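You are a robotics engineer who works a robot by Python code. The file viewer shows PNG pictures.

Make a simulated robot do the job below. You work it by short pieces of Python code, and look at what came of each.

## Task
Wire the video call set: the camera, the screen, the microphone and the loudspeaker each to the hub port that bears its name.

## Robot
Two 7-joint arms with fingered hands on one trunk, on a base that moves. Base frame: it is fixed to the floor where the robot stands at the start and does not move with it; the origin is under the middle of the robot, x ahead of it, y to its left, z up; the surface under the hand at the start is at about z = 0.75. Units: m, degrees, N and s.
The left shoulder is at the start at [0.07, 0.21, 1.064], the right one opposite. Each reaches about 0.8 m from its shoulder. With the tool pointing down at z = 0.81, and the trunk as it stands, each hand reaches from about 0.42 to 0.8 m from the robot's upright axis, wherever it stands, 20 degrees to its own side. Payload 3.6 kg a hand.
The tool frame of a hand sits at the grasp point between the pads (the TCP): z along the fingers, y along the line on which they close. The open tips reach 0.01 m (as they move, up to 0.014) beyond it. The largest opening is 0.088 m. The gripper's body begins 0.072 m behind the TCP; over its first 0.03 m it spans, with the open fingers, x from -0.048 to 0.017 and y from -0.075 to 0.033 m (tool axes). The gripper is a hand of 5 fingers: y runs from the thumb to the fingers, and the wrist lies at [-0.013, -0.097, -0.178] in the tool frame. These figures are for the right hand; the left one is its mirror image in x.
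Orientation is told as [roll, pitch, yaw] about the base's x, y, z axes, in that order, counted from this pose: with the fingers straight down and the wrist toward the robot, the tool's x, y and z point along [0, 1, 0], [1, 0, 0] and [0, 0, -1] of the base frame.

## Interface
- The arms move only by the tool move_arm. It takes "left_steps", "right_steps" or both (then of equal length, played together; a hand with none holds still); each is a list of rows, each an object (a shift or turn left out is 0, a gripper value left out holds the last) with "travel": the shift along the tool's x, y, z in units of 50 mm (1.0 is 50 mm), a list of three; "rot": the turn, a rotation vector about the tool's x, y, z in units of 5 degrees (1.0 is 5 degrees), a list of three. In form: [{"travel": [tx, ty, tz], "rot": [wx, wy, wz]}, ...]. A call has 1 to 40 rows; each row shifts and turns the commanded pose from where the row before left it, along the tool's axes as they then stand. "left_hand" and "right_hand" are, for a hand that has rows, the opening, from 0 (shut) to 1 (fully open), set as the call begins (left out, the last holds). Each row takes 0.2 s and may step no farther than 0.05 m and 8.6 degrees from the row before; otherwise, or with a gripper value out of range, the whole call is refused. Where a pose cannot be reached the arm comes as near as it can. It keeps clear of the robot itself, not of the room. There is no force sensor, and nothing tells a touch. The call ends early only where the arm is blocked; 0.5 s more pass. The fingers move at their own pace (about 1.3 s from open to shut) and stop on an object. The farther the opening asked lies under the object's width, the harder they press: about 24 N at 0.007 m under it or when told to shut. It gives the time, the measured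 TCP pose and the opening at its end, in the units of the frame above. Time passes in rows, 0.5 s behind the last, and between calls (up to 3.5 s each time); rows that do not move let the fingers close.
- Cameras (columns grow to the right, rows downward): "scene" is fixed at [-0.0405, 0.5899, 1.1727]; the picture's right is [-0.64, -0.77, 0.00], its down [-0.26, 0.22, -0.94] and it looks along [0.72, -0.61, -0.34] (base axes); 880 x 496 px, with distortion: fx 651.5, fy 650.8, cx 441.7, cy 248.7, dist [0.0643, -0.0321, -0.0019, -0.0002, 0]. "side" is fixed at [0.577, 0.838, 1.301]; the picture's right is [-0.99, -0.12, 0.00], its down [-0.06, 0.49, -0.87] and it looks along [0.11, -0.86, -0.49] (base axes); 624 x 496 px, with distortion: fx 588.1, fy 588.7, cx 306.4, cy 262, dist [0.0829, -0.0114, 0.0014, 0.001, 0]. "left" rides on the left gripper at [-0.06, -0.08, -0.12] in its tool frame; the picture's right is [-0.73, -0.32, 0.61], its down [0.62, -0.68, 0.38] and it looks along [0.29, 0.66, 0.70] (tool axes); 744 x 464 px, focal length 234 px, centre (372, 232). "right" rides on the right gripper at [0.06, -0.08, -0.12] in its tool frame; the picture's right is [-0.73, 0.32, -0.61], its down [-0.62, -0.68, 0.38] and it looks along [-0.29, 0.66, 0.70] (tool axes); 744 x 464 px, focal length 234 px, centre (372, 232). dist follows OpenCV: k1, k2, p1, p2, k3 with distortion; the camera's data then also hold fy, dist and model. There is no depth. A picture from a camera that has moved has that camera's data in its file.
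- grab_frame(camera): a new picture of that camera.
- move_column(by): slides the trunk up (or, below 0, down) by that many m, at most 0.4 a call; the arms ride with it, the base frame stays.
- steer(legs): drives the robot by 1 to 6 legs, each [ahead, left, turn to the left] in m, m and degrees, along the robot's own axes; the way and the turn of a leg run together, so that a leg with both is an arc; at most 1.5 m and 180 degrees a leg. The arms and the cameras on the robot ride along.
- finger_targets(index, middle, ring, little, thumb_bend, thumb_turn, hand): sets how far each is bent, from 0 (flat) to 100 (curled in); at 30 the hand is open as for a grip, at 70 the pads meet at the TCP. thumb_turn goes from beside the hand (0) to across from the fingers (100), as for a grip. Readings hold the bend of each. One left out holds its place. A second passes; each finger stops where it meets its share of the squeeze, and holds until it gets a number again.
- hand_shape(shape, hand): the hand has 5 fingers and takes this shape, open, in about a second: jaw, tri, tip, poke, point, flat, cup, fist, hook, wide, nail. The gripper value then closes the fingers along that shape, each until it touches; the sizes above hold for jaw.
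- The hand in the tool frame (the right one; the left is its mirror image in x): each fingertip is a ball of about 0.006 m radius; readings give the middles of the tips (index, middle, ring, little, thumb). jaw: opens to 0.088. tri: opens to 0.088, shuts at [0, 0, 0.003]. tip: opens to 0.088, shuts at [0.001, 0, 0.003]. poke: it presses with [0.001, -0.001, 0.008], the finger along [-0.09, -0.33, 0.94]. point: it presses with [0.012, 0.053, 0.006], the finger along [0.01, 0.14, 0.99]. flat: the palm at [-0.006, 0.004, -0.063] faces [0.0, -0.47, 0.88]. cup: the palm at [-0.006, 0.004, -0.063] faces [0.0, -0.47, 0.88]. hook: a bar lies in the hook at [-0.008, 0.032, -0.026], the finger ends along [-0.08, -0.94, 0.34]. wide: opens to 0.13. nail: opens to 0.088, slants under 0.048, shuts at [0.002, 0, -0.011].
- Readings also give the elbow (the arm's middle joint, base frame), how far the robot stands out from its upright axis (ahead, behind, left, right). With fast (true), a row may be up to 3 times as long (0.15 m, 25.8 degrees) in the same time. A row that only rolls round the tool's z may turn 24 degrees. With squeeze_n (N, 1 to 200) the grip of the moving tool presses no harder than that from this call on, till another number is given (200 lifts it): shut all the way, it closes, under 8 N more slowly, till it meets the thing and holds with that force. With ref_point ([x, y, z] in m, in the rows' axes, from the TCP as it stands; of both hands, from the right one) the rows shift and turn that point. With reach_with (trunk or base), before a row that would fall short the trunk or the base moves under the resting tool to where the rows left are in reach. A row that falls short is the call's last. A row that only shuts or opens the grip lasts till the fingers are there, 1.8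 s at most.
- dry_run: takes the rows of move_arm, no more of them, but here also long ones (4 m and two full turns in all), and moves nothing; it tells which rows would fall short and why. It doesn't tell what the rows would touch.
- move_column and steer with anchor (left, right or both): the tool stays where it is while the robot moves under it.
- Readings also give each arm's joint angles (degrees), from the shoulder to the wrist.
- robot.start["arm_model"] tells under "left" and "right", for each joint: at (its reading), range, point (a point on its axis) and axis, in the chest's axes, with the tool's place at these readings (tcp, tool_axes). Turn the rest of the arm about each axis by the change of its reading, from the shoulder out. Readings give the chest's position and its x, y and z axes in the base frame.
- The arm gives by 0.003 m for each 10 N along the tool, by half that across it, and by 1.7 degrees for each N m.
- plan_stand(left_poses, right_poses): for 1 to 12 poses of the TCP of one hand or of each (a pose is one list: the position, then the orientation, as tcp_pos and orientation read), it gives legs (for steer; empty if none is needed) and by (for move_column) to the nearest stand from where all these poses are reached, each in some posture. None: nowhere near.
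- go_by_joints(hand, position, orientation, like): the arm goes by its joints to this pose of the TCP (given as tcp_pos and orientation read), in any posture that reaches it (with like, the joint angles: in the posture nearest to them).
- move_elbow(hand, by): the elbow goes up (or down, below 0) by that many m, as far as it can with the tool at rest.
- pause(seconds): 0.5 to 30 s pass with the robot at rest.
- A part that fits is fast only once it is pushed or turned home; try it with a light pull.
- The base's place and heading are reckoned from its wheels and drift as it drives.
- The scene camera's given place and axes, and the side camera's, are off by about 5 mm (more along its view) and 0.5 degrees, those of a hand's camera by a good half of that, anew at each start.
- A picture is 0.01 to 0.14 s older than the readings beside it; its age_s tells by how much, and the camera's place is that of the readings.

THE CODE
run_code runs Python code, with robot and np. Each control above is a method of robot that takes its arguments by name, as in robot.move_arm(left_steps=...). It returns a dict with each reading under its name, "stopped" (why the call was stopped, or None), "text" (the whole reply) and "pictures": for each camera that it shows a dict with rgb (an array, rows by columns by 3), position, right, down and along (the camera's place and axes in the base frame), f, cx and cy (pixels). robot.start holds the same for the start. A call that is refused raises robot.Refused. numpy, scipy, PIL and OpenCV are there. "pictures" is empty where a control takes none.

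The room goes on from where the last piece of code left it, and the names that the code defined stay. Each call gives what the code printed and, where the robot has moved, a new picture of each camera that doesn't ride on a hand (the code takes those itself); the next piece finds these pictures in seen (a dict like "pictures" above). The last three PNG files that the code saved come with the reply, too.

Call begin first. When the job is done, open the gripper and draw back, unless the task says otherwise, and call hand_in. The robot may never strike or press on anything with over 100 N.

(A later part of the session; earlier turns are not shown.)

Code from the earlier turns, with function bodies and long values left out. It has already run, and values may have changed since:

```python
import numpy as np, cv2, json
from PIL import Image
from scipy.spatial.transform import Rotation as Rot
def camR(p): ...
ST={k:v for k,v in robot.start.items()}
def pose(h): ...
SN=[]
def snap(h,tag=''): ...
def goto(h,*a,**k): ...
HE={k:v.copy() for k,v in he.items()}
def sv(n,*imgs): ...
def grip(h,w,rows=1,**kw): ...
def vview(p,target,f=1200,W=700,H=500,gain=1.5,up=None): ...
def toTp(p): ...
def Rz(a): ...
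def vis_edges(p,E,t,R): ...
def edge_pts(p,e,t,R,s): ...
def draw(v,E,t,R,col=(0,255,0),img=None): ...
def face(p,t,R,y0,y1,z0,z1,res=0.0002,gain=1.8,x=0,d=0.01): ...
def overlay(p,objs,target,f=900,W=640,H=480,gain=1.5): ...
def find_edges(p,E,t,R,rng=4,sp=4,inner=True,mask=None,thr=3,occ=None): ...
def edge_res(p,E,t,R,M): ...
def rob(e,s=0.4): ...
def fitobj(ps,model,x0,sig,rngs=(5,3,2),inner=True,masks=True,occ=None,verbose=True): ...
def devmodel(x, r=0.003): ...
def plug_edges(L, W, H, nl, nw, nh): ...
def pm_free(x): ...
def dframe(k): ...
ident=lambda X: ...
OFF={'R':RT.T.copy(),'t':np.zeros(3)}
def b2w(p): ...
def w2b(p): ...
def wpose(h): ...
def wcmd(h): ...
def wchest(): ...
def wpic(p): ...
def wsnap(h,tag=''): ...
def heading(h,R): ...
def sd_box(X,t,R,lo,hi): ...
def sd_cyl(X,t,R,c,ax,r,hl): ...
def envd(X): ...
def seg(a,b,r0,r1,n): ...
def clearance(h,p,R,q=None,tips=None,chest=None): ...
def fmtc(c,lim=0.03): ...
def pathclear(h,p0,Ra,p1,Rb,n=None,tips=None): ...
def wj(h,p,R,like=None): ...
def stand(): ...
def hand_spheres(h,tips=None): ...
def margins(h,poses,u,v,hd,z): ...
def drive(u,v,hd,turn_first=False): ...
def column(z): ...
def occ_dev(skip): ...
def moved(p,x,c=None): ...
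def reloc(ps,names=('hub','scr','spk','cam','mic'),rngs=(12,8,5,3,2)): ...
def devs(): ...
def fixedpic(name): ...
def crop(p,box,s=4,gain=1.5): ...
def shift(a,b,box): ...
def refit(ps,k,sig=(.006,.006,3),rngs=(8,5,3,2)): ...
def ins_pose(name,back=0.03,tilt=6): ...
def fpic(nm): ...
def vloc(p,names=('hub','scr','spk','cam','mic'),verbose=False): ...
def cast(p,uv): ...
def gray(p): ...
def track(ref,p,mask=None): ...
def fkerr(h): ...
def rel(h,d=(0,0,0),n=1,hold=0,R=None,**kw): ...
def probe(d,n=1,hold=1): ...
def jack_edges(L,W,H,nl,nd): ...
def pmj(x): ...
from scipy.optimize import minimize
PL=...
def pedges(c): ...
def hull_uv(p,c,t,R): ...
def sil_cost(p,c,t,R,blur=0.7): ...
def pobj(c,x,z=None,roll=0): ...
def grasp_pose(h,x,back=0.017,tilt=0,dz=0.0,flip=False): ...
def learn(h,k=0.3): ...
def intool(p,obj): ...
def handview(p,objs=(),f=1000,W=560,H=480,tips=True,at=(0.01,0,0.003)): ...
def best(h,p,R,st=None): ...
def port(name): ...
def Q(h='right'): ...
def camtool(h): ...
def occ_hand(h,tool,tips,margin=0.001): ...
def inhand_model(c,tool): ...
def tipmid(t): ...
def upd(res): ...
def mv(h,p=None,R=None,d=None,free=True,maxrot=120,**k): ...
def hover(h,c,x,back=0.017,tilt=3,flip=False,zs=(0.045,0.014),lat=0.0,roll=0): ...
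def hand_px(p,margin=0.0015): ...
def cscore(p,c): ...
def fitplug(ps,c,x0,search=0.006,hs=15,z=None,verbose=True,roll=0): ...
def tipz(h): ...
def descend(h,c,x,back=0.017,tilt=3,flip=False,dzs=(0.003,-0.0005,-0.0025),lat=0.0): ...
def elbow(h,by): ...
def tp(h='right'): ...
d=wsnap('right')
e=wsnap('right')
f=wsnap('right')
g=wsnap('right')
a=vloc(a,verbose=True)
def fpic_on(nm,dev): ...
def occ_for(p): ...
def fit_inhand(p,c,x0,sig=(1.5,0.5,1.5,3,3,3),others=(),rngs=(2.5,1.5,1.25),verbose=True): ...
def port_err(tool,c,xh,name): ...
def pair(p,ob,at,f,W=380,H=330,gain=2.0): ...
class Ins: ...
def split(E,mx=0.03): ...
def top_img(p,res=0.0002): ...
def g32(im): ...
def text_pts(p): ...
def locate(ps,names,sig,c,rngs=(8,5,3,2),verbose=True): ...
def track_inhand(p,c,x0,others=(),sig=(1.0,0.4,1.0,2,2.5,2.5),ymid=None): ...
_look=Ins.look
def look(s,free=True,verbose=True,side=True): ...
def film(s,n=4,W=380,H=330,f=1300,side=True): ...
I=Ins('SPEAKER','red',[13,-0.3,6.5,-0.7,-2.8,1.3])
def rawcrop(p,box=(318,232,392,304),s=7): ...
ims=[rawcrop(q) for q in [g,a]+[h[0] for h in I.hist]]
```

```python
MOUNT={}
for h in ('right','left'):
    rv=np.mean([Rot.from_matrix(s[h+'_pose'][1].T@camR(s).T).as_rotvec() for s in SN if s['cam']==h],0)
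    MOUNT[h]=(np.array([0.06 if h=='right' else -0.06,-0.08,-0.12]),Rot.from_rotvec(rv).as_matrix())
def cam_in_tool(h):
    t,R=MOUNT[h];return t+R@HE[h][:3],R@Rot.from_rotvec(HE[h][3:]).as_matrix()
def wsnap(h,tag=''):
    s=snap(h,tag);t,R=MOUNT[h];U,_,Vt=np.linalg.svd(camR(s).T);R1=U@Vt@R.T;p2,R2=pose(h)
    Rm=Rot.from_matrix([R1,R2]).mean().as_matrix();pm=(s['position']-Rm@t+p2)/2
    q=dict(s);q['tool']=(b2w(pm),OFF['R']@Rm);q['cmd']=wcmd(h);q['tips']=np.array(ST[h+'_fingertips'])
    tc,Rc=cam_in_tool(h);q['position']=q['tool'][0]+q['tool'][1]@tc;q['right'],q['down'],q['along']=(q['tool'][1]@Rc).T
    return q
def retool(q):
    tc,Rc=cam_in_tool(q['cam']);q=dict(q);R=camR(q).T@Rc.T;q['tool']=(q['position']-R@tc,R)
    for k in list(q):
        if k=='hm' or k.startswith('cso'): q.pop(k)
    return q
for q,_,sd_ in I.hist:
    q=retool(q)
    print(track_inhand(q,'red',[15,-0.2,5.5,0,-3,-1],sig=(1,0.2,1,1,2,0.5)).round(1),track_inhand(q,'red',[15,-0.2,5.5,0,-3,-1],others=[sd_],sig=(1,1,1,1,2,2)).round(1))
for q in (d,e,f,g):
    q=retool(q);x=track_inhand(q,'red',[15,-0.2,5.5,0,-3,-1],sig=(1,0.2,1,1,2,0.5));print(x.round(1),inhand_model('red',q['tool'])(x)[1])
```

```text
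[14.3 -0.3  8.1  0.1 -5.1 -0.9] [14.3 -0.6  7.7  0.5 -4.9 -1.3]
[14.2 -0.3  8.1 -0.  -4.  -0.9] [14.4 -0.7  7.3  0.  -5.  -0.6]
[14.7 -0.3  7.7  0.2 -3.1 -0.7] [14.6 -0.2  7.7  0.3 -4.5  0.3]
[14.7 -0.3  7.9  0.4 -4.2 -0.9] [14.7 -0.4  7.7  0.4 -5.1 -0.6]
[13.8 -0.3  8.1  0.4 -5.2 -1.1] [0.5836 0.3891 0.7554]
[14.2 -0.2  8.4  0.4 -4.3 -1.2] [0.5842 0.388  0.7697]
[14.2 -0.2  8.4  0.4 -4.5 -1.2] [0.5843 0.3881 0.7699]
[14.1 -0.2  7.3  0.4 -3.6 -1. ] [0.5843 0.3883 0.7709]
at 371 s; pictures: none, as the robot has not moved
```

```python
YOFF=-0.9
def look(s,free=True,verbose=True,side=True):
    q=_look(s,free,False); s.side=fpic_on('side',s.dev) if side else None
    if not hasattr(s,'x0'): s.x0=s.xh.copy(); s.ys=[]; s.hist=[]
    if free: s.ys.append(tipmid(q['tips']))
    x0=s.x0.copy(); x0[0],x0[2]=s.xh[0],s.xh[2]
    s.xn=track_inhand(q,s.c,x0,sig=(1,0.15,1,1,2.5,0.5),ymid=np.mean(s.ys[-6:])+s.yoff)
    s.e,s.r=port_err(q['tool'],s.c,s.xn,s.name); s.hist.append((q,s.xn.copy(),s.side)); dx=s.xn-s.xh
    if free: s.xh=s.xh+(0.5 if len(s.hist)>1 else 1)*dx
    if verbose: print('tip',s.e.round(1),'ang',s.r.round(1),'lag',s.lag.round(1),'inhand',s.xn.round(1),'shift',dx[[0,2,4]].round(1),'tips',tp(s.h)[0])
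    return q
Ins.look=look; Ins.yoff=YOFF
I=Ins('SPEAKER','red',[14.5,-1.2,6.4,0.3,-4.2,-1]); I.look()
for x in (-9,-7,-6,-5,-4): I.go([x,0,0])
sv('a.png',*film(I))
```

```text
tip [-10.1   4.    2.3] ang [-1.7 -4.9  8.4] lag [0. 0. 0.] inhand [15.2 -1.2  6.3  0.7 -4.3 -0.8] shift [ 0.7 -0.1 -0.1] tips [[8.2, 9.5, 3.7], [-7.1, 9.3, 4.1], [-0.4, -10.0, 2.3]]
Traceback (most recent call last):
  File "code67", line 15, in <module>
    for x in (-9,-7,-6,-5,-4): I.go([x,0,0])
                               ~~~~^^^^^^^^^
  File "code60", line 21, in go
    goto(s.h,w2b(p),OFF['R'].T@R,n=n or int(max(1,np.ceil(L/0.003))),hold=hold,check=False,quiet=True); return s.look(free,verbose)
    ~~~~^^^^^^^^^^^^^^^^^^^^^^^^^^^^^^^^^^^^^^^^^^^^^^^^^^^^^^^^^^^^^^^^^^^^^^^^^^^^^^^^^^^^^^^^^^^^^^
  File "code7", line 7, in goto
    r=_goto(h,*a,**k)
  File "code4", line 18, in goto
    res=upd(robot.move_arm(**{h+'_steps':rows},**kw))
            ~~~~~~~~~~~~~~^^^^^^^^^^^^^^^^^^^^^^^^^^
Refused: row 1 steps farther than a row can; nothing moved
at 371 s; pictures: scene, side
```

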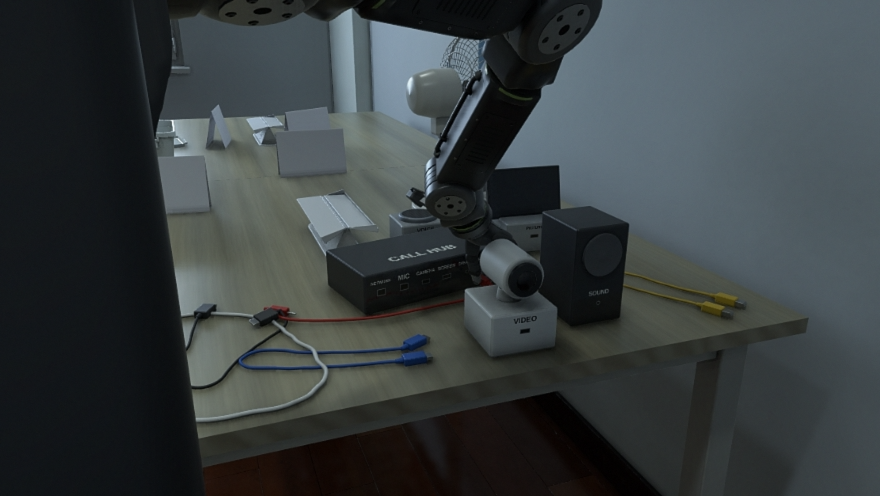

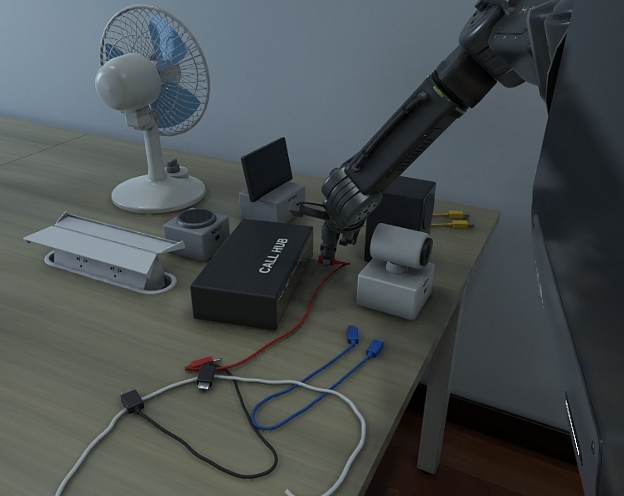

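```python
def go(s,e,ang=(0,0,0),n=None,free=True,hold=2,verbose=True,step=0.003,**kw):
    p,R=s.target(e,ang);p0,Ra=wcmd(s.h);L=np.linalg.norm(p-p0);an=np.degrees(Rot.from_matrix(Ra.T@R).magnitude()); assert L<0.04 and an<15
    goto(s.h,w2b(p),OFF['R'].T@R,n=n or int(max(1,np.ceil(L/step),np.ceil(an/3))),hold=hold,check=False,quiet=True,**kw); return s.look(free,verbose)
Ins.go=go
I.B=[]; 
for x in (-9,-7,-6,-5,-4): I.go([x,0,0])
sv('a.png',*film(I))
```

```text
tip [-8.1  0.9  2.5] ang [-0.  -1.9 -0.1] lag [0. 0. 0.] inhand [15.2 -1.2  6.1  0.5 -2.4 -0.7] shift [-0.  -0.2  1.9] tips [[8.2, 9.5, 3.7], [-7.1, 9.3, 4.1], [-0.4, -10.0, 2.3]]
tip [-6.5 -0.3  0.3] ang [-0.3 -1.9 -0.1] lag [ 0.3 -0.1 -0.1] inhand [15.1 -1.2  6.1  0.4 -1.5 -0.8] shift [-0.1 -0.1  1.8] tips [[8.2, 9.5, 3.7], [-7.1, 9.3, 4.1], [-0.4, -10.0, 2.3]]
tip [-6.4  0.6 -0.4] ang [ 0.1 -0.1 -0.2] lag [-0.3  0.5 -0.4] inhand [15.2 -1.2  6.1  0.5 -2.4 -0.7] shift [ 0.  -0.1  0.1] tips [[8.2, 9.5, 3.7], [-7.1, 9.3, 4.1], [-0.4, -10.0, 2.3]]
tip [-5.6 -0.  -0.7] ang [0.  0.3 0.1] lag [-0.3 -0.  -0.4] inhand [15.  -1.2  6.3  0.4 -2.8 -0.9] shift [-0.2  0.2 -0.4] tips [[8.2, 9.5, 3.7], [-7.1, 9.3, 4.1], [-0.4, -10.0, 2.3]]
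tip [-4.7 -0.6 -0.8] ang [-0.   0.8  0.1] lag [-0.5 -0.5 -0.4] inhand [15.  -1.2  6.3  0.3 -3.3 -0.9] shift [-0.1  0.2 -0.7] tips [[8.2, 9.5, 3.7], [-7.1, 9.3, 4.1], [-0.4, -10.0, 2.3]]
at 375 s; pictures: scene, side, a.png
```

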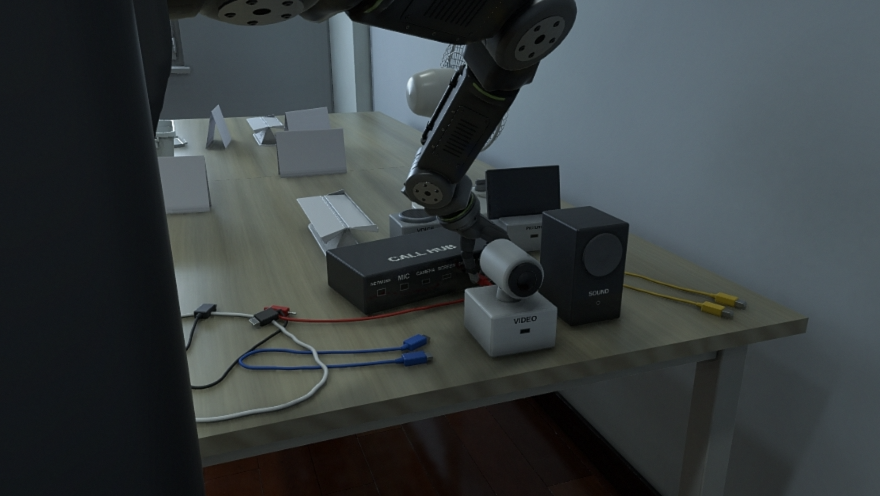

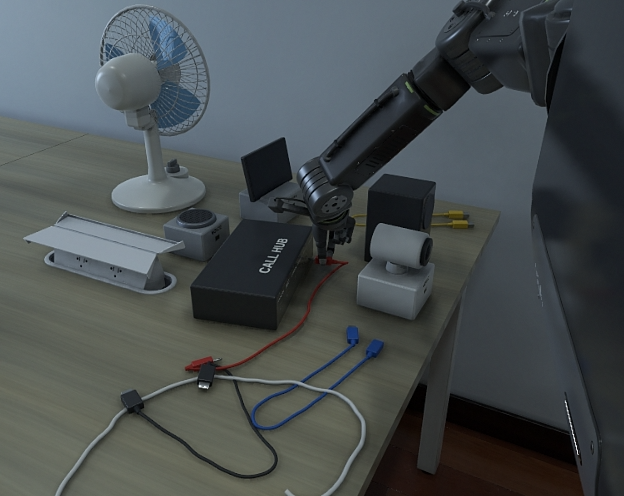

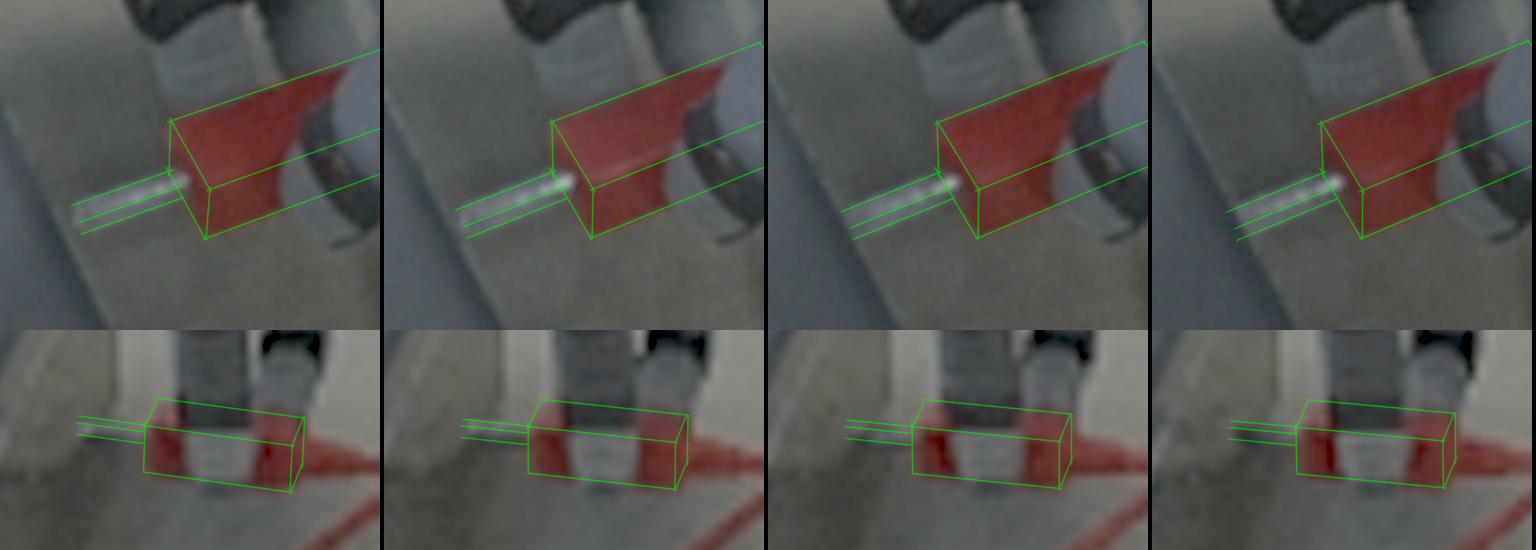

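```python
I.go([-1.5,0,0],step=0.001)
I.go([3.5,0,0],step=0.0007,free=False)
sv('a.png',*film(I,3))
```

```text
tip [-2.8 -0.5 -0.2] ang [-0.1  0.7 -0. ] lag [-0.9 -0.4  0.1] inhand [14.8 -1.2  6.3  0.4 -3.4 -0.9] shift [-0.3  0.1 -0.5] tips [[8.2, 9.5, 3.7], [-7.1, 9.3, 4.1], [-0.4, -10.0, 2.3]]
tip [ 2.1 -0.5 -0.5] ang [-0.3  1.   0.1] lag [-0.8 -0.5  0.1] inhand [14.3 -1.2  6.5  0.4 -3.8 -1. ] shift [-0.6  0.2 -0.6] tips [[8.1, 9.5, 3.3], [-7.1, 9.3, 4.1], [-1.4, -9.8, 2.3]]
at 378 s; pictures: scene, side, a.png
```

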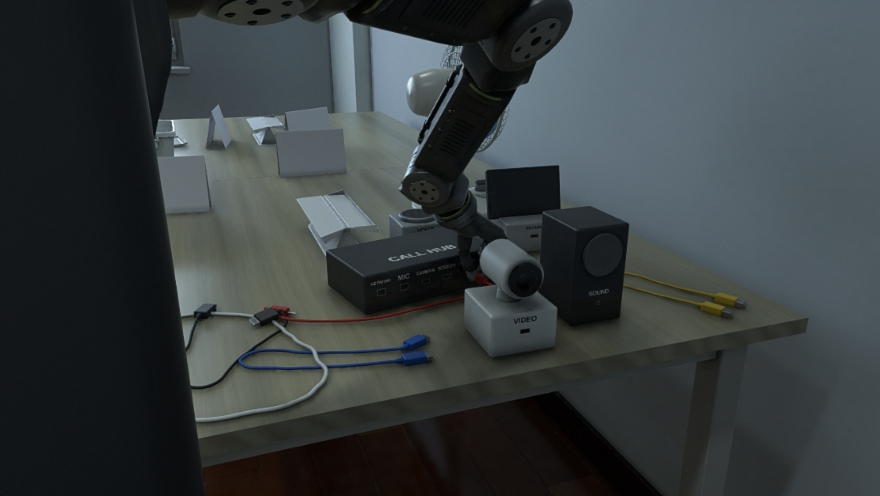

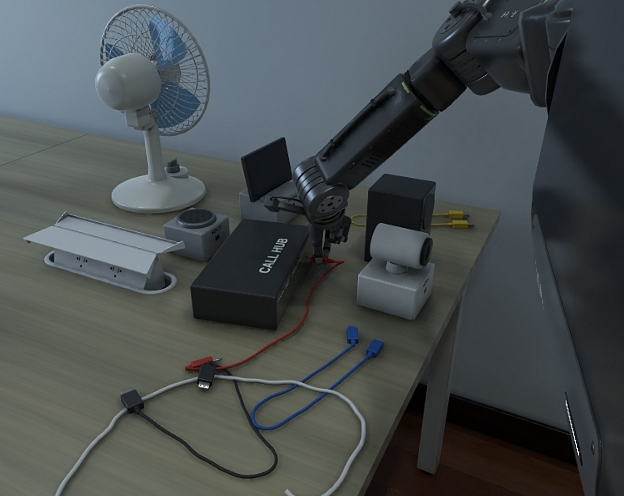

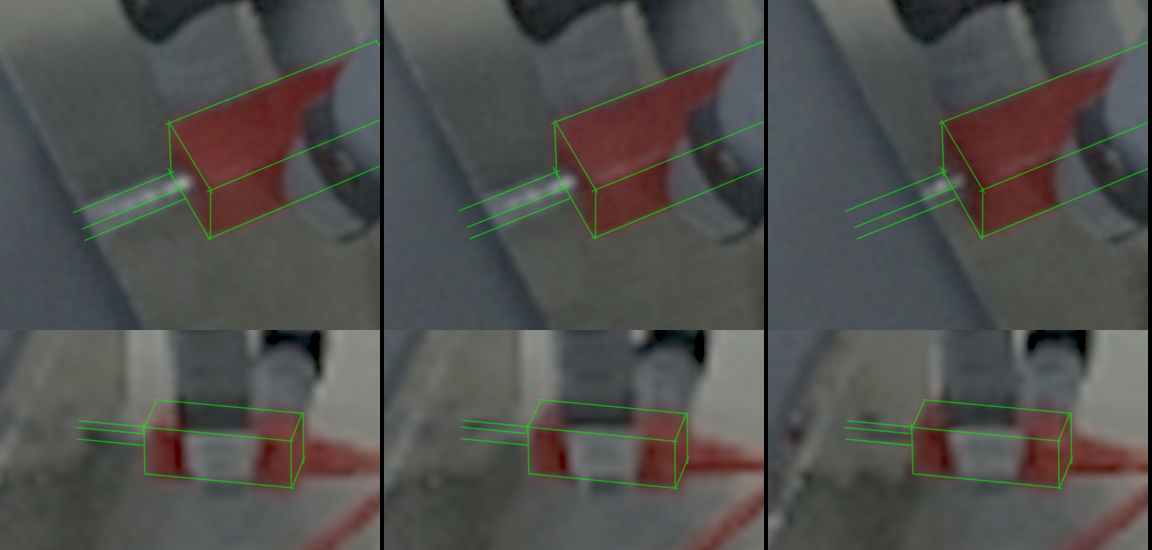

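```python
I.go([7,0,0],step=0.0007,free=False)
I.clear()
sv('a.png',*film(I,3))
```

```text
tip [ 4.  -0.7 -1.2] ang [-0.4  1.6  0.1] lag [-1.8 -0.7 -0.1] inhand [13.8 -1.2  6.8  0.3 -4.4 -1.1] shift [-1.1  0.5 -1.3] tips [[8.1, 9.5, 3.3], [-7.1, 9.3, 4.1], [-1.4, -9.8, 2.3]]
hub-index 10
at 380 s; pictures: scene, side, a.png
```

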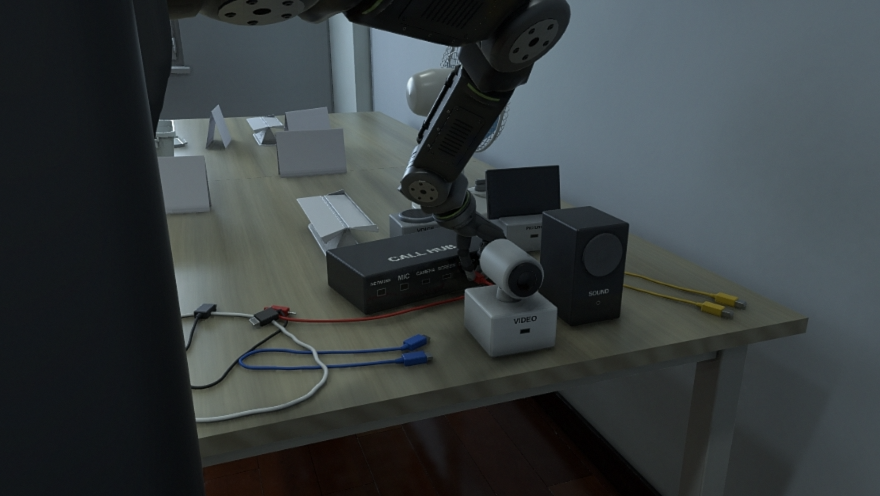

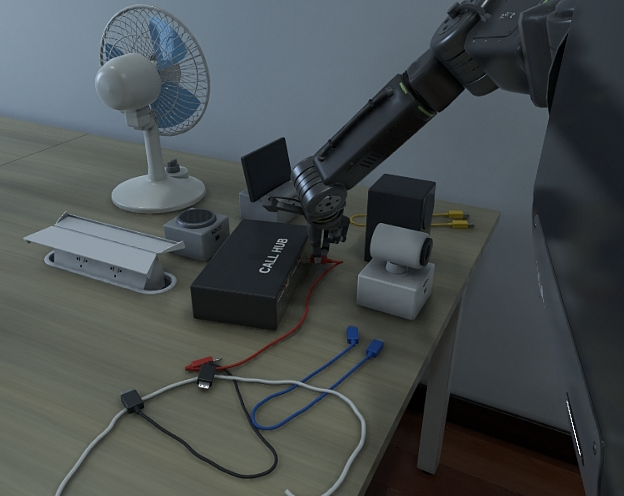

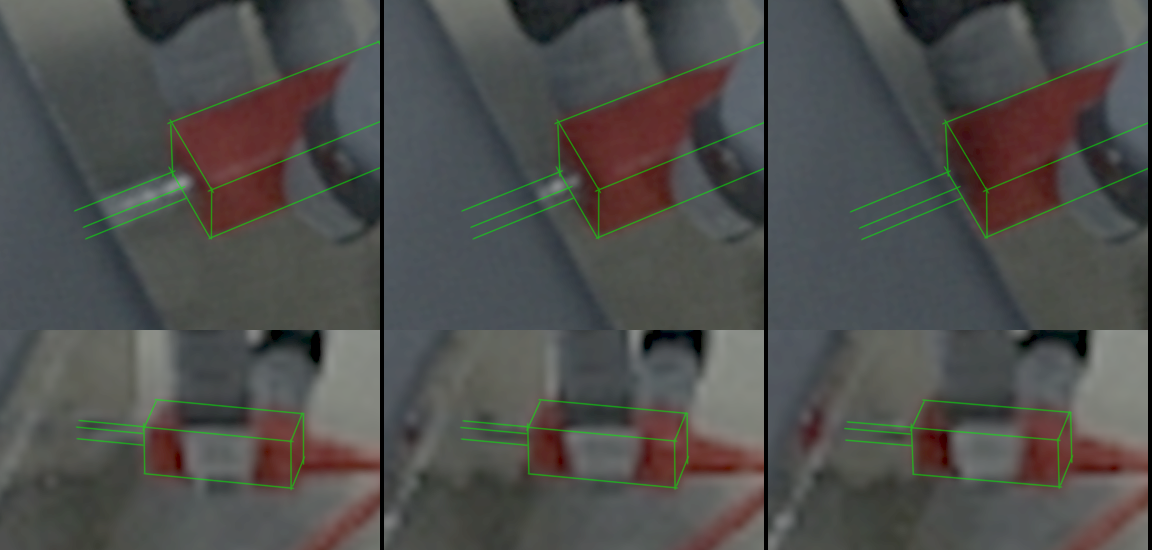

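```python
def hubshift(a_,b_): return shift(a_,b_,(185,270,290,335))[0],shift(a_,b_,(225,215,300,275))[0]
for q,xh,sd_ in I.hist[-4:]: print(hubshift(I.hist[0][2],sd_),(Rz(13.2).T@(q['tool'][0]-q['read'][0])*1000).round(1))
```

```text
(array([ 0.01, -0.01], dtype=float32), array([-0.01,  0.01], dtype=float32)) [ 0.8  2.3 -0.1]
(array([ 0., -0.], dtype=float32), array([-0.02,  0.  ], dtype=float32)) [0.2 0.8 0.1]
(array([-0.03, -0.02], dtype=float32), array([-0.  ,  0.03], dtype=float32)) [1.2 1.8 0.6]
(array([-0.01, -0.01], dtype=float32), array([-0.03,  0.02], dtype=float32)) [ 0.7  1.1 -1. ]
at 380 s; pictures: none, as the robot has not moved
```

```python
I.go([10.5,-0.3,0],step=0.0007,free=False); print(hubshift(I.hist[0][2],I.side))
I.clear()
sv('a.png',*film(I,3))
```

```text
tip [ 4.4 -0.6 -0.4] ang [-0.4  0.4 -0.1] lag [-2.2 -0.3 -0.1] inhand [11.  -1.2  6.2  0.3 -3.2 -1. ] shift [-3.9 -0.1  0. ] tips [[7.7, 9.0, 2.9], [-7.1, 9.3, 4.1], [-1.4, -9.8, 2.3]]
(array([ 0.03, -0.03], dtype=float32), array([-0.03,  0.01], dtype=float32))
hub-index 7
at 382 s; pictures: scene, side, a.png
```

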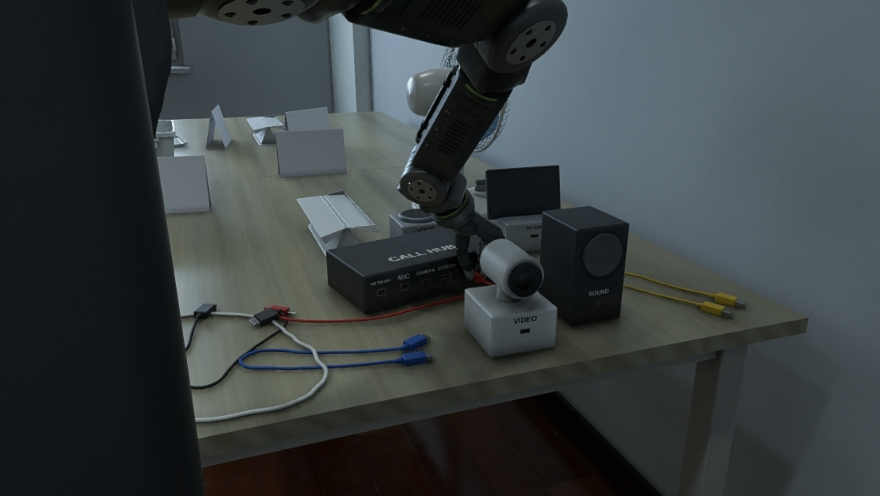

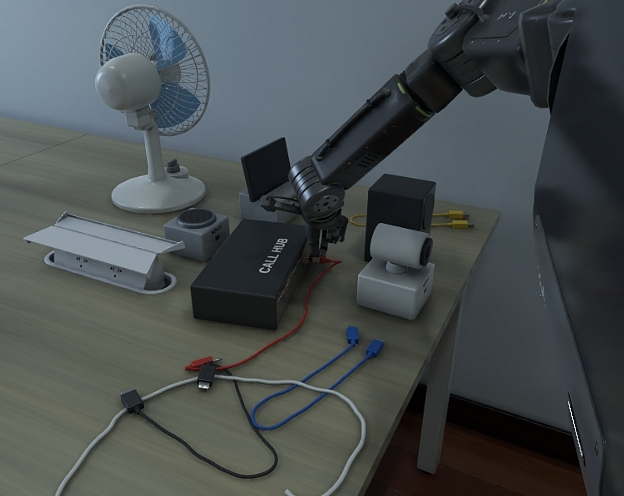

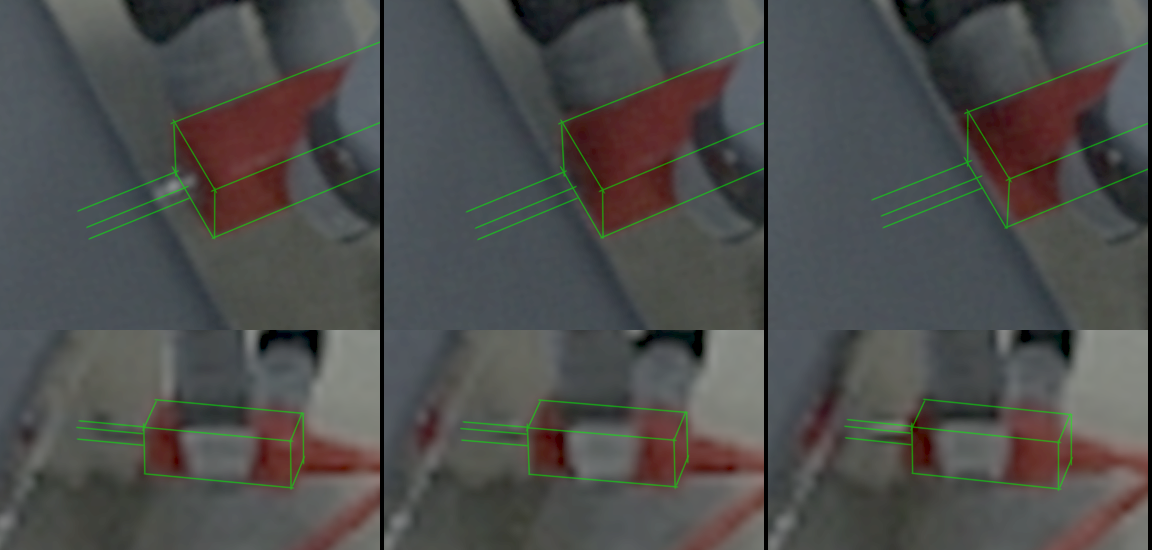

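```python
I.xh=I.xn.copy()
for x in (5.0,3.5,2.0,0.5):
    I.go([x,-0.3,0],step=0.0007,free=False)
sv('a.png',*film(I,4))
```

```text
tip [ 4.7 -0.6 -0.4] ang [-0.   1.4 -0.1] lag [-0.5 -0.3  0.4] inhand [11.2 -1.2  6.6  0.3 -4.4 -1. ] shift [ 0.2  0.4 -1.2] tips [[7.7, 9.0, 2.9], [-7.1, 9.3, 4.1], [-0.4, -9.6, 3.0]]
tip [ 4.8 -0.2 -0.4] ang [-0.2  1.6 -0.1] lag [0.6 0.2 0.6] inhand [11.7 -1.2  6.8  0.1 -4.6 -1. ] shift [ 0.6  0.6 -1.4] tips [[7.7, 9.0, 2.9], [-7.1, 9.3, 4.1], [-0.4, -9.6, 3.0]]
tip [ 5.   0.3 -0.6] ang [0.2 0.3 0. ] lag [ 1.1  0.6 -0.2] inhand [12.9 -1.2  6.6  0.4 -3.3 -0.9] shift [ 1.9  0.4 -0.1] tips [[7.4, 8.7, 3.5], [-7.3, 8.9, 2.6], [1.1, -9.9, 3.0]]
tip [ 5.5 -0.2 -1.1] ang [0.2 1.4 0. ] lag [ 0.9  0.2 -0.1] inhand [15.2 -1.2  7.   0.4 -4.4 -0.9] shift [ 4.1  0.8 -1.2] tips [[7.4, 8.7, 3.5], [-6.5, 8.6, 4.1], [1.1, -9.9, 3.0]]
at 387 s; pictures: scene, side, a.png
```

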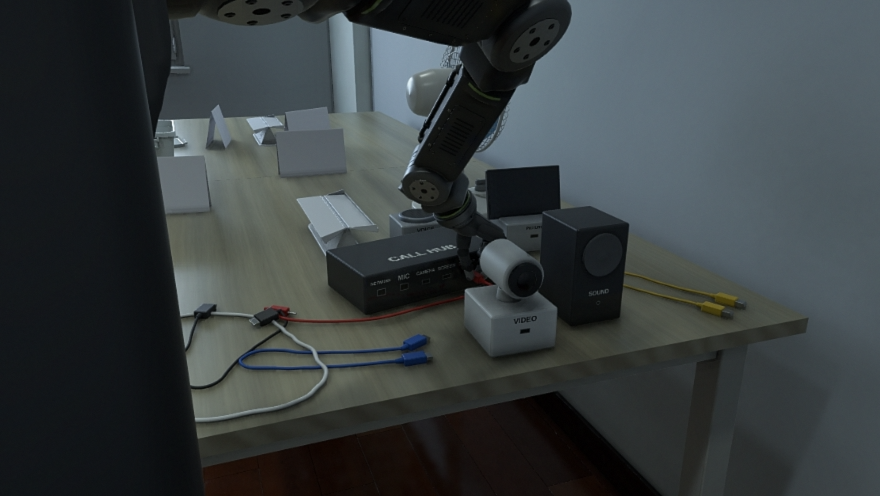

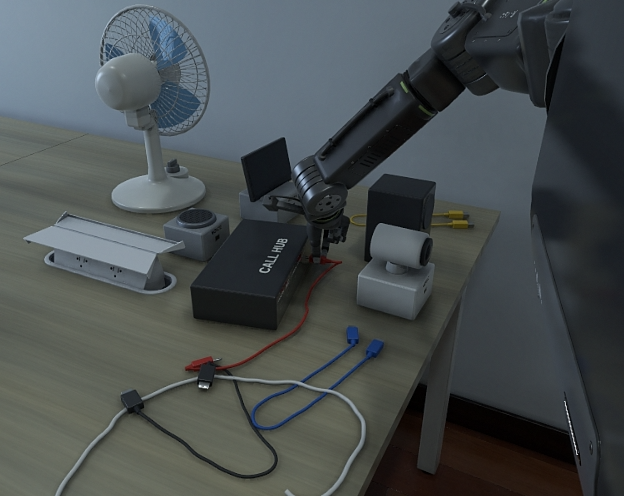

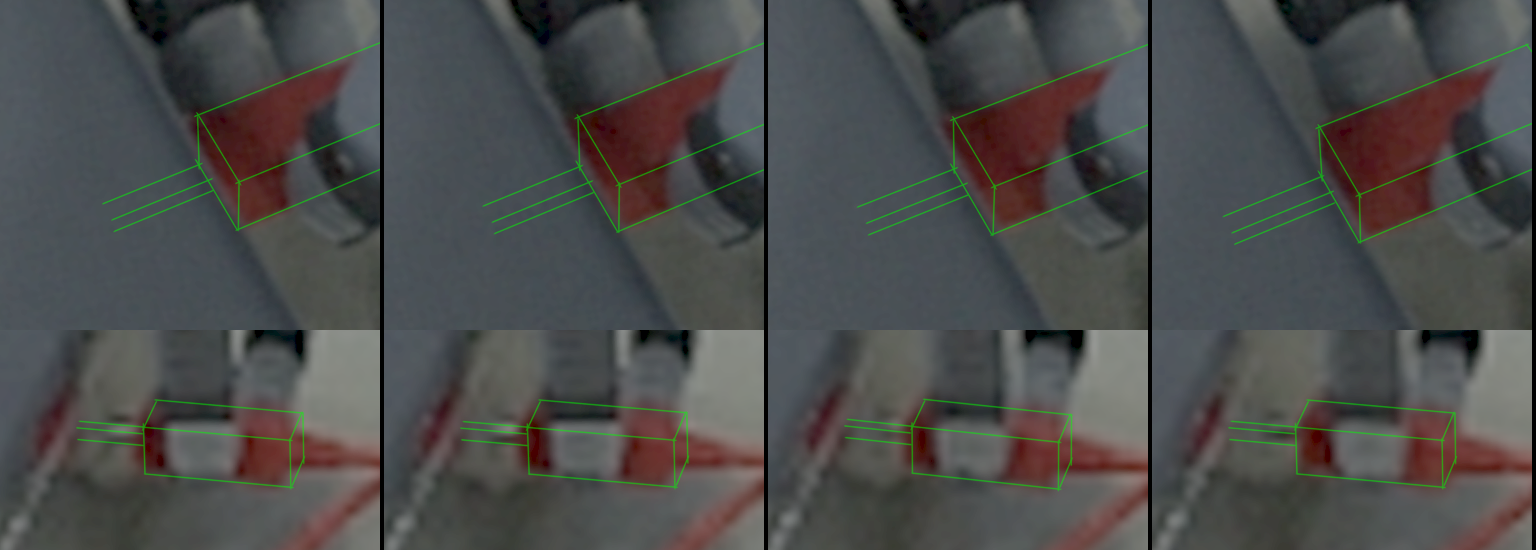

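```python
I.xh=I.xn.copy()
I.go([5,-0.3,-0.3],step=0.0007,free=False); I.xh=I.xn.copy()
grip('right',0,squeeze_n=25); I.look(False); I.xh=I.xn.copy()
for x in (8,10.5):
    I.go([x,-0.3,-0.3],step=0.0007,free=False); print(hubshift(I.hist[0][2],I.side))
I.clear()
sv('a.png',*film(I,4))
```

```text
tip [ 5.3 -0.7 -1.7] ang [-0.3  2.5  0.1] lag [ 0.5 -0.5 -0. ] inhand [15.  -1.2  7.8  0.1 -6.7 -0.9] shift [-0.1  0.7 -2.3] tips [[7.4, 8.7, 3.5], [-6.5, 8.6, 4.1], [-0.4, -10.1, 2.9]]
right width 0.0039 bend [67.0, 68.0, 100.0, 100.0, 67.0, 100.0] 
   tips mm [[10.3, 7.5, 2.6], [-9.9, 8.8, 2.8], [-21.5, -2.7, -55.2], [-30.6, -4.9, -59.1], [-0.4, -10.1, 2.9]]
tip [ 5.4 -1.2 -1.4] ang [-0.  -0.6  0. ] lag [ 0.5 -0.9 -0.1] inhand [15.  -1.2  8.2  0.4 -3.6 -0.9] shift [-0.   0.4  3.1] tips [[10.3, 7.5, 2.6], [-9.9, 8.8, 2.8], [-0.4, -10.1, 2.9]]
tip [ 5.8 -1.7 -0.5] ang [-0.1  2.3  0.1] lag [-0.8 -1.5 -0.2] inhand [13.7 -1.2  7.5  0.5 -5.7 -1. ] shift [-1.3 -0.7 -2.1] tips [[7.7, 8.3, 2.5], [-7.6, 8.8, 3.4], [-0.6, -10.2, 3.5]]
(array([ 0.02, -0.01], dtype=float32), array([-0.02,  0.  ], dtype=float32))
tip [ 5.6 -1.6 -0.5] ang [-0.2  2.2  0.1] lag [-1.4 -1.4 -0.1] inhand [11.6 -1.2  7.5  0.3 -5.4 -1. ] shift [-3.4 -0.7 -1.8] tips [[9.0, 7.2, 3.0], [-8.6, 9.3, 3.9], [-0.6, -10.2, 3.5]]
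(array([ 0.01, -0.02], dtype=float32), array([-0.05,  0.01], dtype=float32))
hub-index 5
at 391 s; pictures: scene, side, a.png
```

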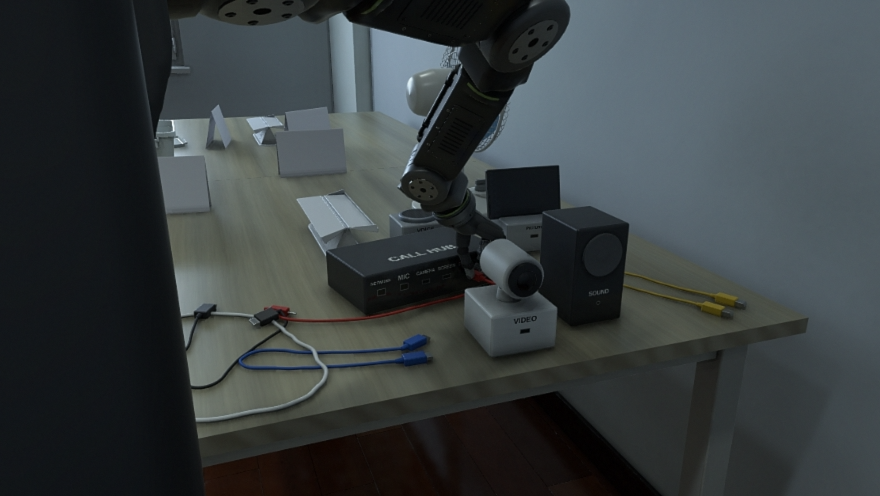

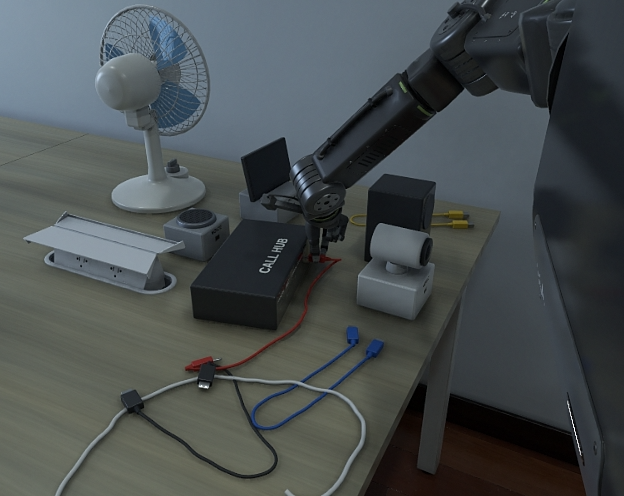

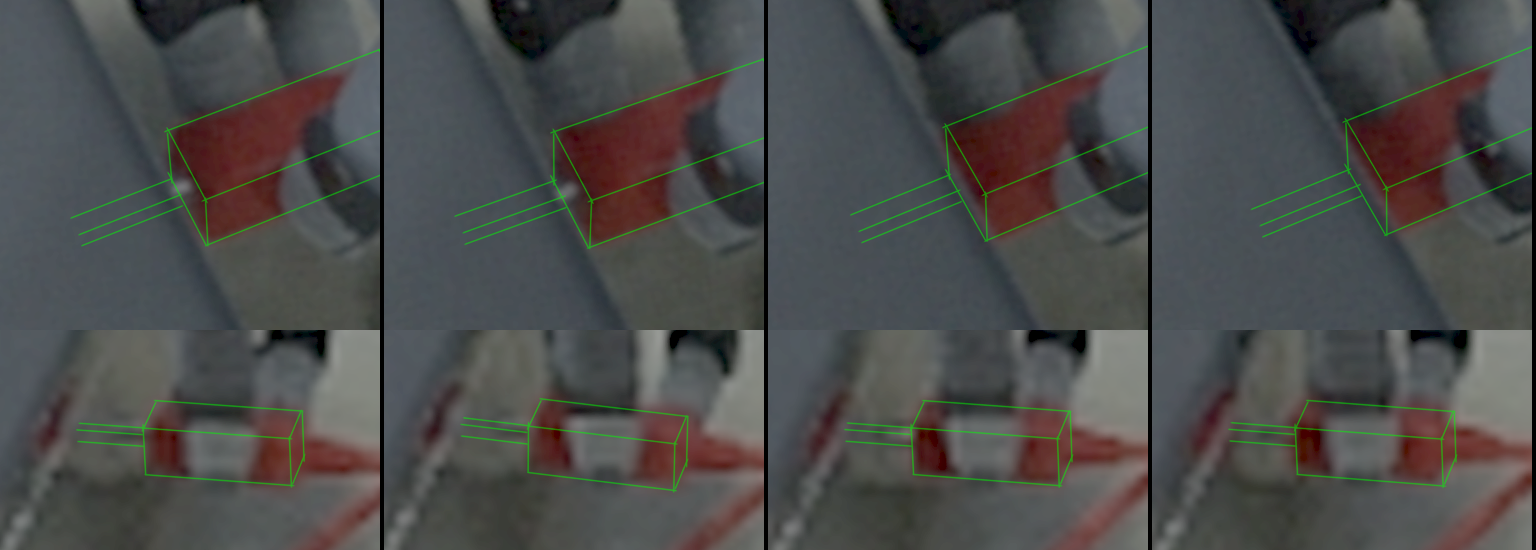

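```python
I.xh=I.xn.copy(); I.go([5.6,-0.3,-0.5],step=0.0007,free=False)
grip('right',0.021)
def plug_in_port(c,name,x):   # x: depth, y, z (mm, at the body's front), roll, pitch, yaw (deg)
    pt,hd=port(name);Rh=Rz(hd);return pedges(c),pt+Rh@(np.array([x[0]-PL[c]['nl']*1000,x[1],x[2]])*1e-3),Rh@Rot.from_euler('xyz',x[3:],degrees=True).as_matrix()
def seat(I,x0=None,sig=(2,0.3,0.7,2,2,1),show=True):
    q=_look(I,False,False);sd_=fpic_on('side',I.dev);x0=np.array([I.e[0],0,0,0,0,0] if x0 is None else x0,float)
    if I.c!='black':
        ds=np.arange(max(0,x0[0]-6),min(x0[0]+6,PL[I.c]['nl']*1000+1.5),0.5)
        x0[0]=min(ds,key=lambda d:sum(w*sil_cost(p,I.c,*plug_in_port(I.c,I.name,np.r_[d,x0[1:]])[1:]) for p,w in((q,0.3),(sd_,1))))
    x=fitobj([q,sd_],lambda x:plug_in_port(I.c,I.name,x),x0,sig,rngs=(2,1.5,1.25),masks=False,occ=occ_for(q),verbose=False)
    ob=plug_in_port(I.c,I.name,x);t,R=q['tool'];I.xs=x
    print('seat depth,y,z,r,p,y',x.round(1),'of',PL[I.c]['nl']*1000,'| in tool',(R.T@(ob[1]-t)*1000).round(1),'lag',I.lag.round(1),tp(I.h))
    I.hist.append((q,np.r_[R.T@(ob[1]-t)*1000,Rot.from_matrix(R.T@ob[2]@np.diag([1,-1,-1.])).as_euler('xyz',degrees=True)],sd_)); return x
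seat(I,[5.6,0,0,0,0,0])
sv('a.png',*film(I,2,W=600,H=500,f=1600))
```

```text
tip [6.4 0.4 1. ] ang [-0.  -1.5  0.2] lag [0.7 0.6 0.6] inhand [11.8 -1.2  6.9  0.3 -3.7 -0.9] shift [ 0.2 -0.6  1.7] tips [[5.2, 9.6, 3.2], [-9.7, 8.8, 3.9], [-0.6, -10.3, 2.3]]
right width 0.0193 bend [60.0, 60.0, 96.0, 98.0, 61.0, 100.0] 
   tips mm [[7.1, 15.9, 4.4], [-7.0, 16.9, 4.8], [-21.4, -6.6, -48.2], [-31.4, -6.2, -53.8], [-0.2, -17.0, 2.9]]
seat depth,y,z,r,p,y [ 6.6 -0.   0.4  1.1  0.4 -1.1] of 14.0 | in tool [12.3 -1.7  6.9] lag [ 0.4 -0.3  0.3] ([[7.1, 15.9, 4.4], [-7.0, 16.9, 4.8], [-0.2, -17.0, 2.9]], 0.0193)
at 394 s; pictures: scene, side, a.png
```

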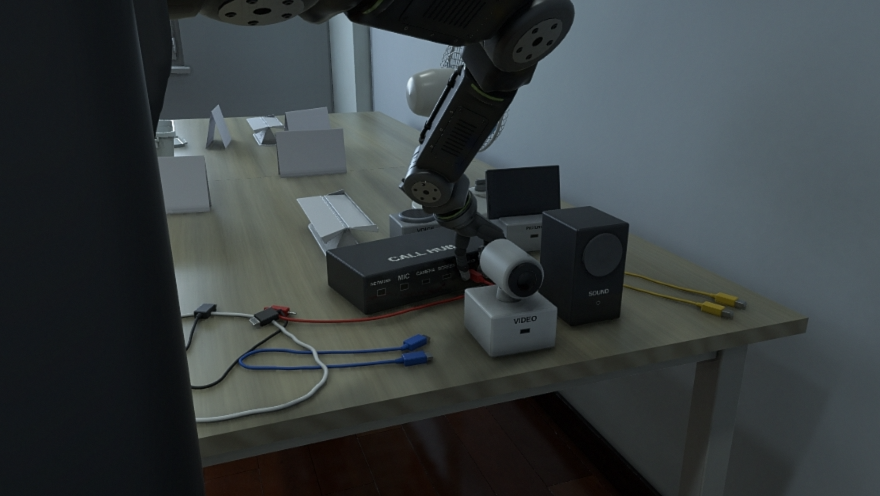

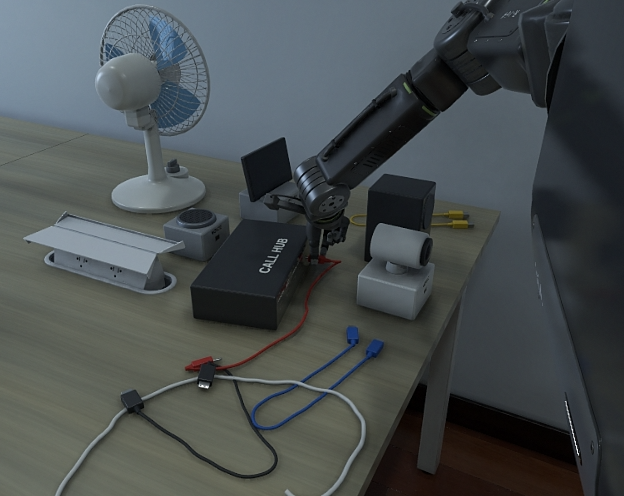

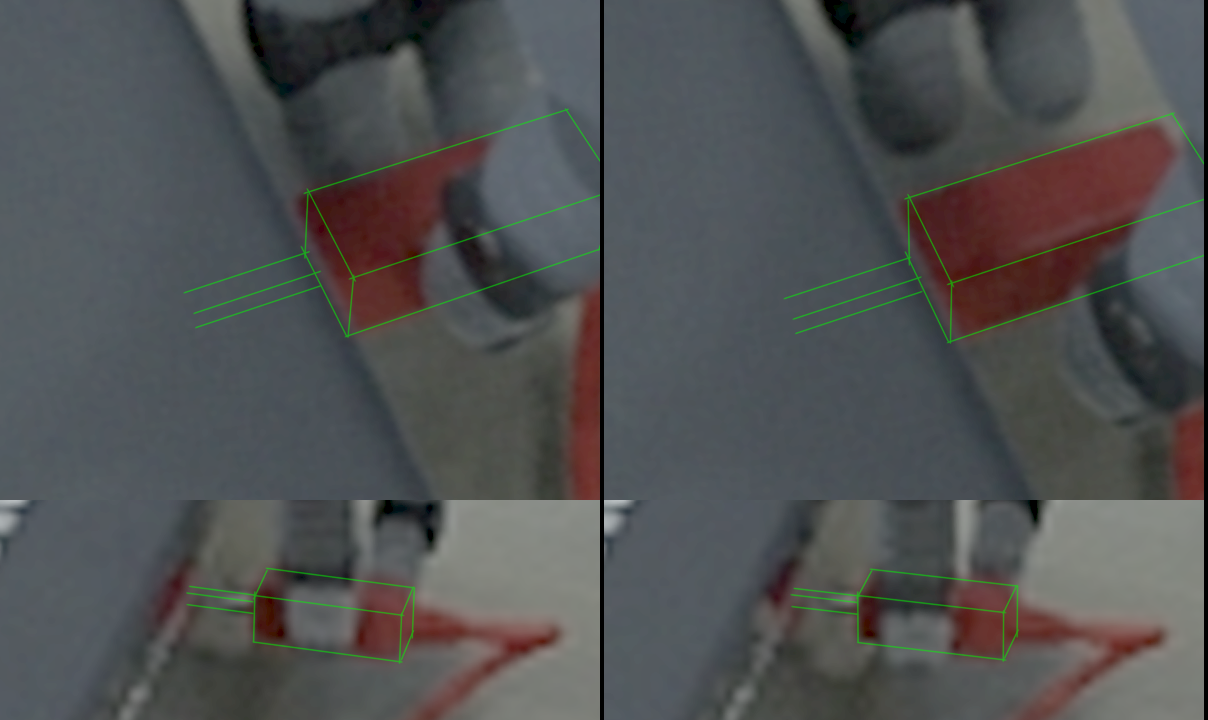

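```python
def goq(I,e,xh=None,step=0.001,n=None,hold=2,ang=(0,0,0),**kw):
    if xh is not None: I.xh=np.array(xh,float)
    p,R=I.target(e,ang);p0,Ra=wcmd(I.h);L=np.linalg.norm(p-p0);an=np.degrees(Rot.from_matrix(Ra.T@R).magnitude()); assert L<0.04 and an<15
    goto(I.h,w2b(p),OFF['R'].T@R,n=n or int(max(1,np.ceil(L/step),np.ceil(an/3))),hold=hold,check=False,quiet=True,**kw)
goq(I,[6.6,0,0],[15.5,-1.0,2.5,0,-4,0]); seat(I,I.xs)
grip('right',0,squeeze_n=25); seat(I,I.xs)
goq(I,[11,0,0],n=2); seat(I,I.xs); print(hubshift(I.hist[0][2],I.hist[-1][2]))
sv('a.png',*film(I,3,W=480,H=400,f=1400))
```

```text
seat depth,y,z,r,p,y [ 6.4 -0.1  0.5  3.2  0.2 -1.6] of 14.0 | in tool [15.  -1.   2.3] lag [ 0.3 -0.1  0.3] ([[7.1, 15.9, 4.4], [-7.0, 16.9, 4.8], [-0.2, -17.0, 2.9]], 0.0192)
right width 0.0037 bend [67.0, 68.0, 99.0, 100.0, 67.0, 100.0] 
   tips mm [[12.4, 7.5, 2.7], [-8.1, 9.0, 2.6], [-21.6, -6.3, -51.2], [-29.8, -5.5, -56.7], [-0.2, -9.9, 3.8]]
seat depth,y,z,r,p,y [ 6.4 -0.4  1.   3.1  2.3 -0.7] of 14.0 | in tool [15.7 -2.1  1.5] lag [-0.4 -1.4 -0.1] ([[12.4, 7.5, 2.7], [-8.1, 9.0, 2.6], [-0.2, -9.9, 3.8]], 0.0037)
seat depth,y,z,r,p,y [ 6.4 -0.1 -0.1  2.7  1.2 -1.2] of 14.0 | in tool [12.6 -1.   2.3] lag [-1.8 -0.2 -0.1] ([[1.4, 8.7, 3.3], [-7.8, 7.7, 3.1], [-1.9, -10.2, 1.5]], 0.0053)
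(array([0.  , 0.01], dtype=float32), array([-0.03,  0.03], dtype=float32))
at 399 s; pictures: scene, side, a.png
```

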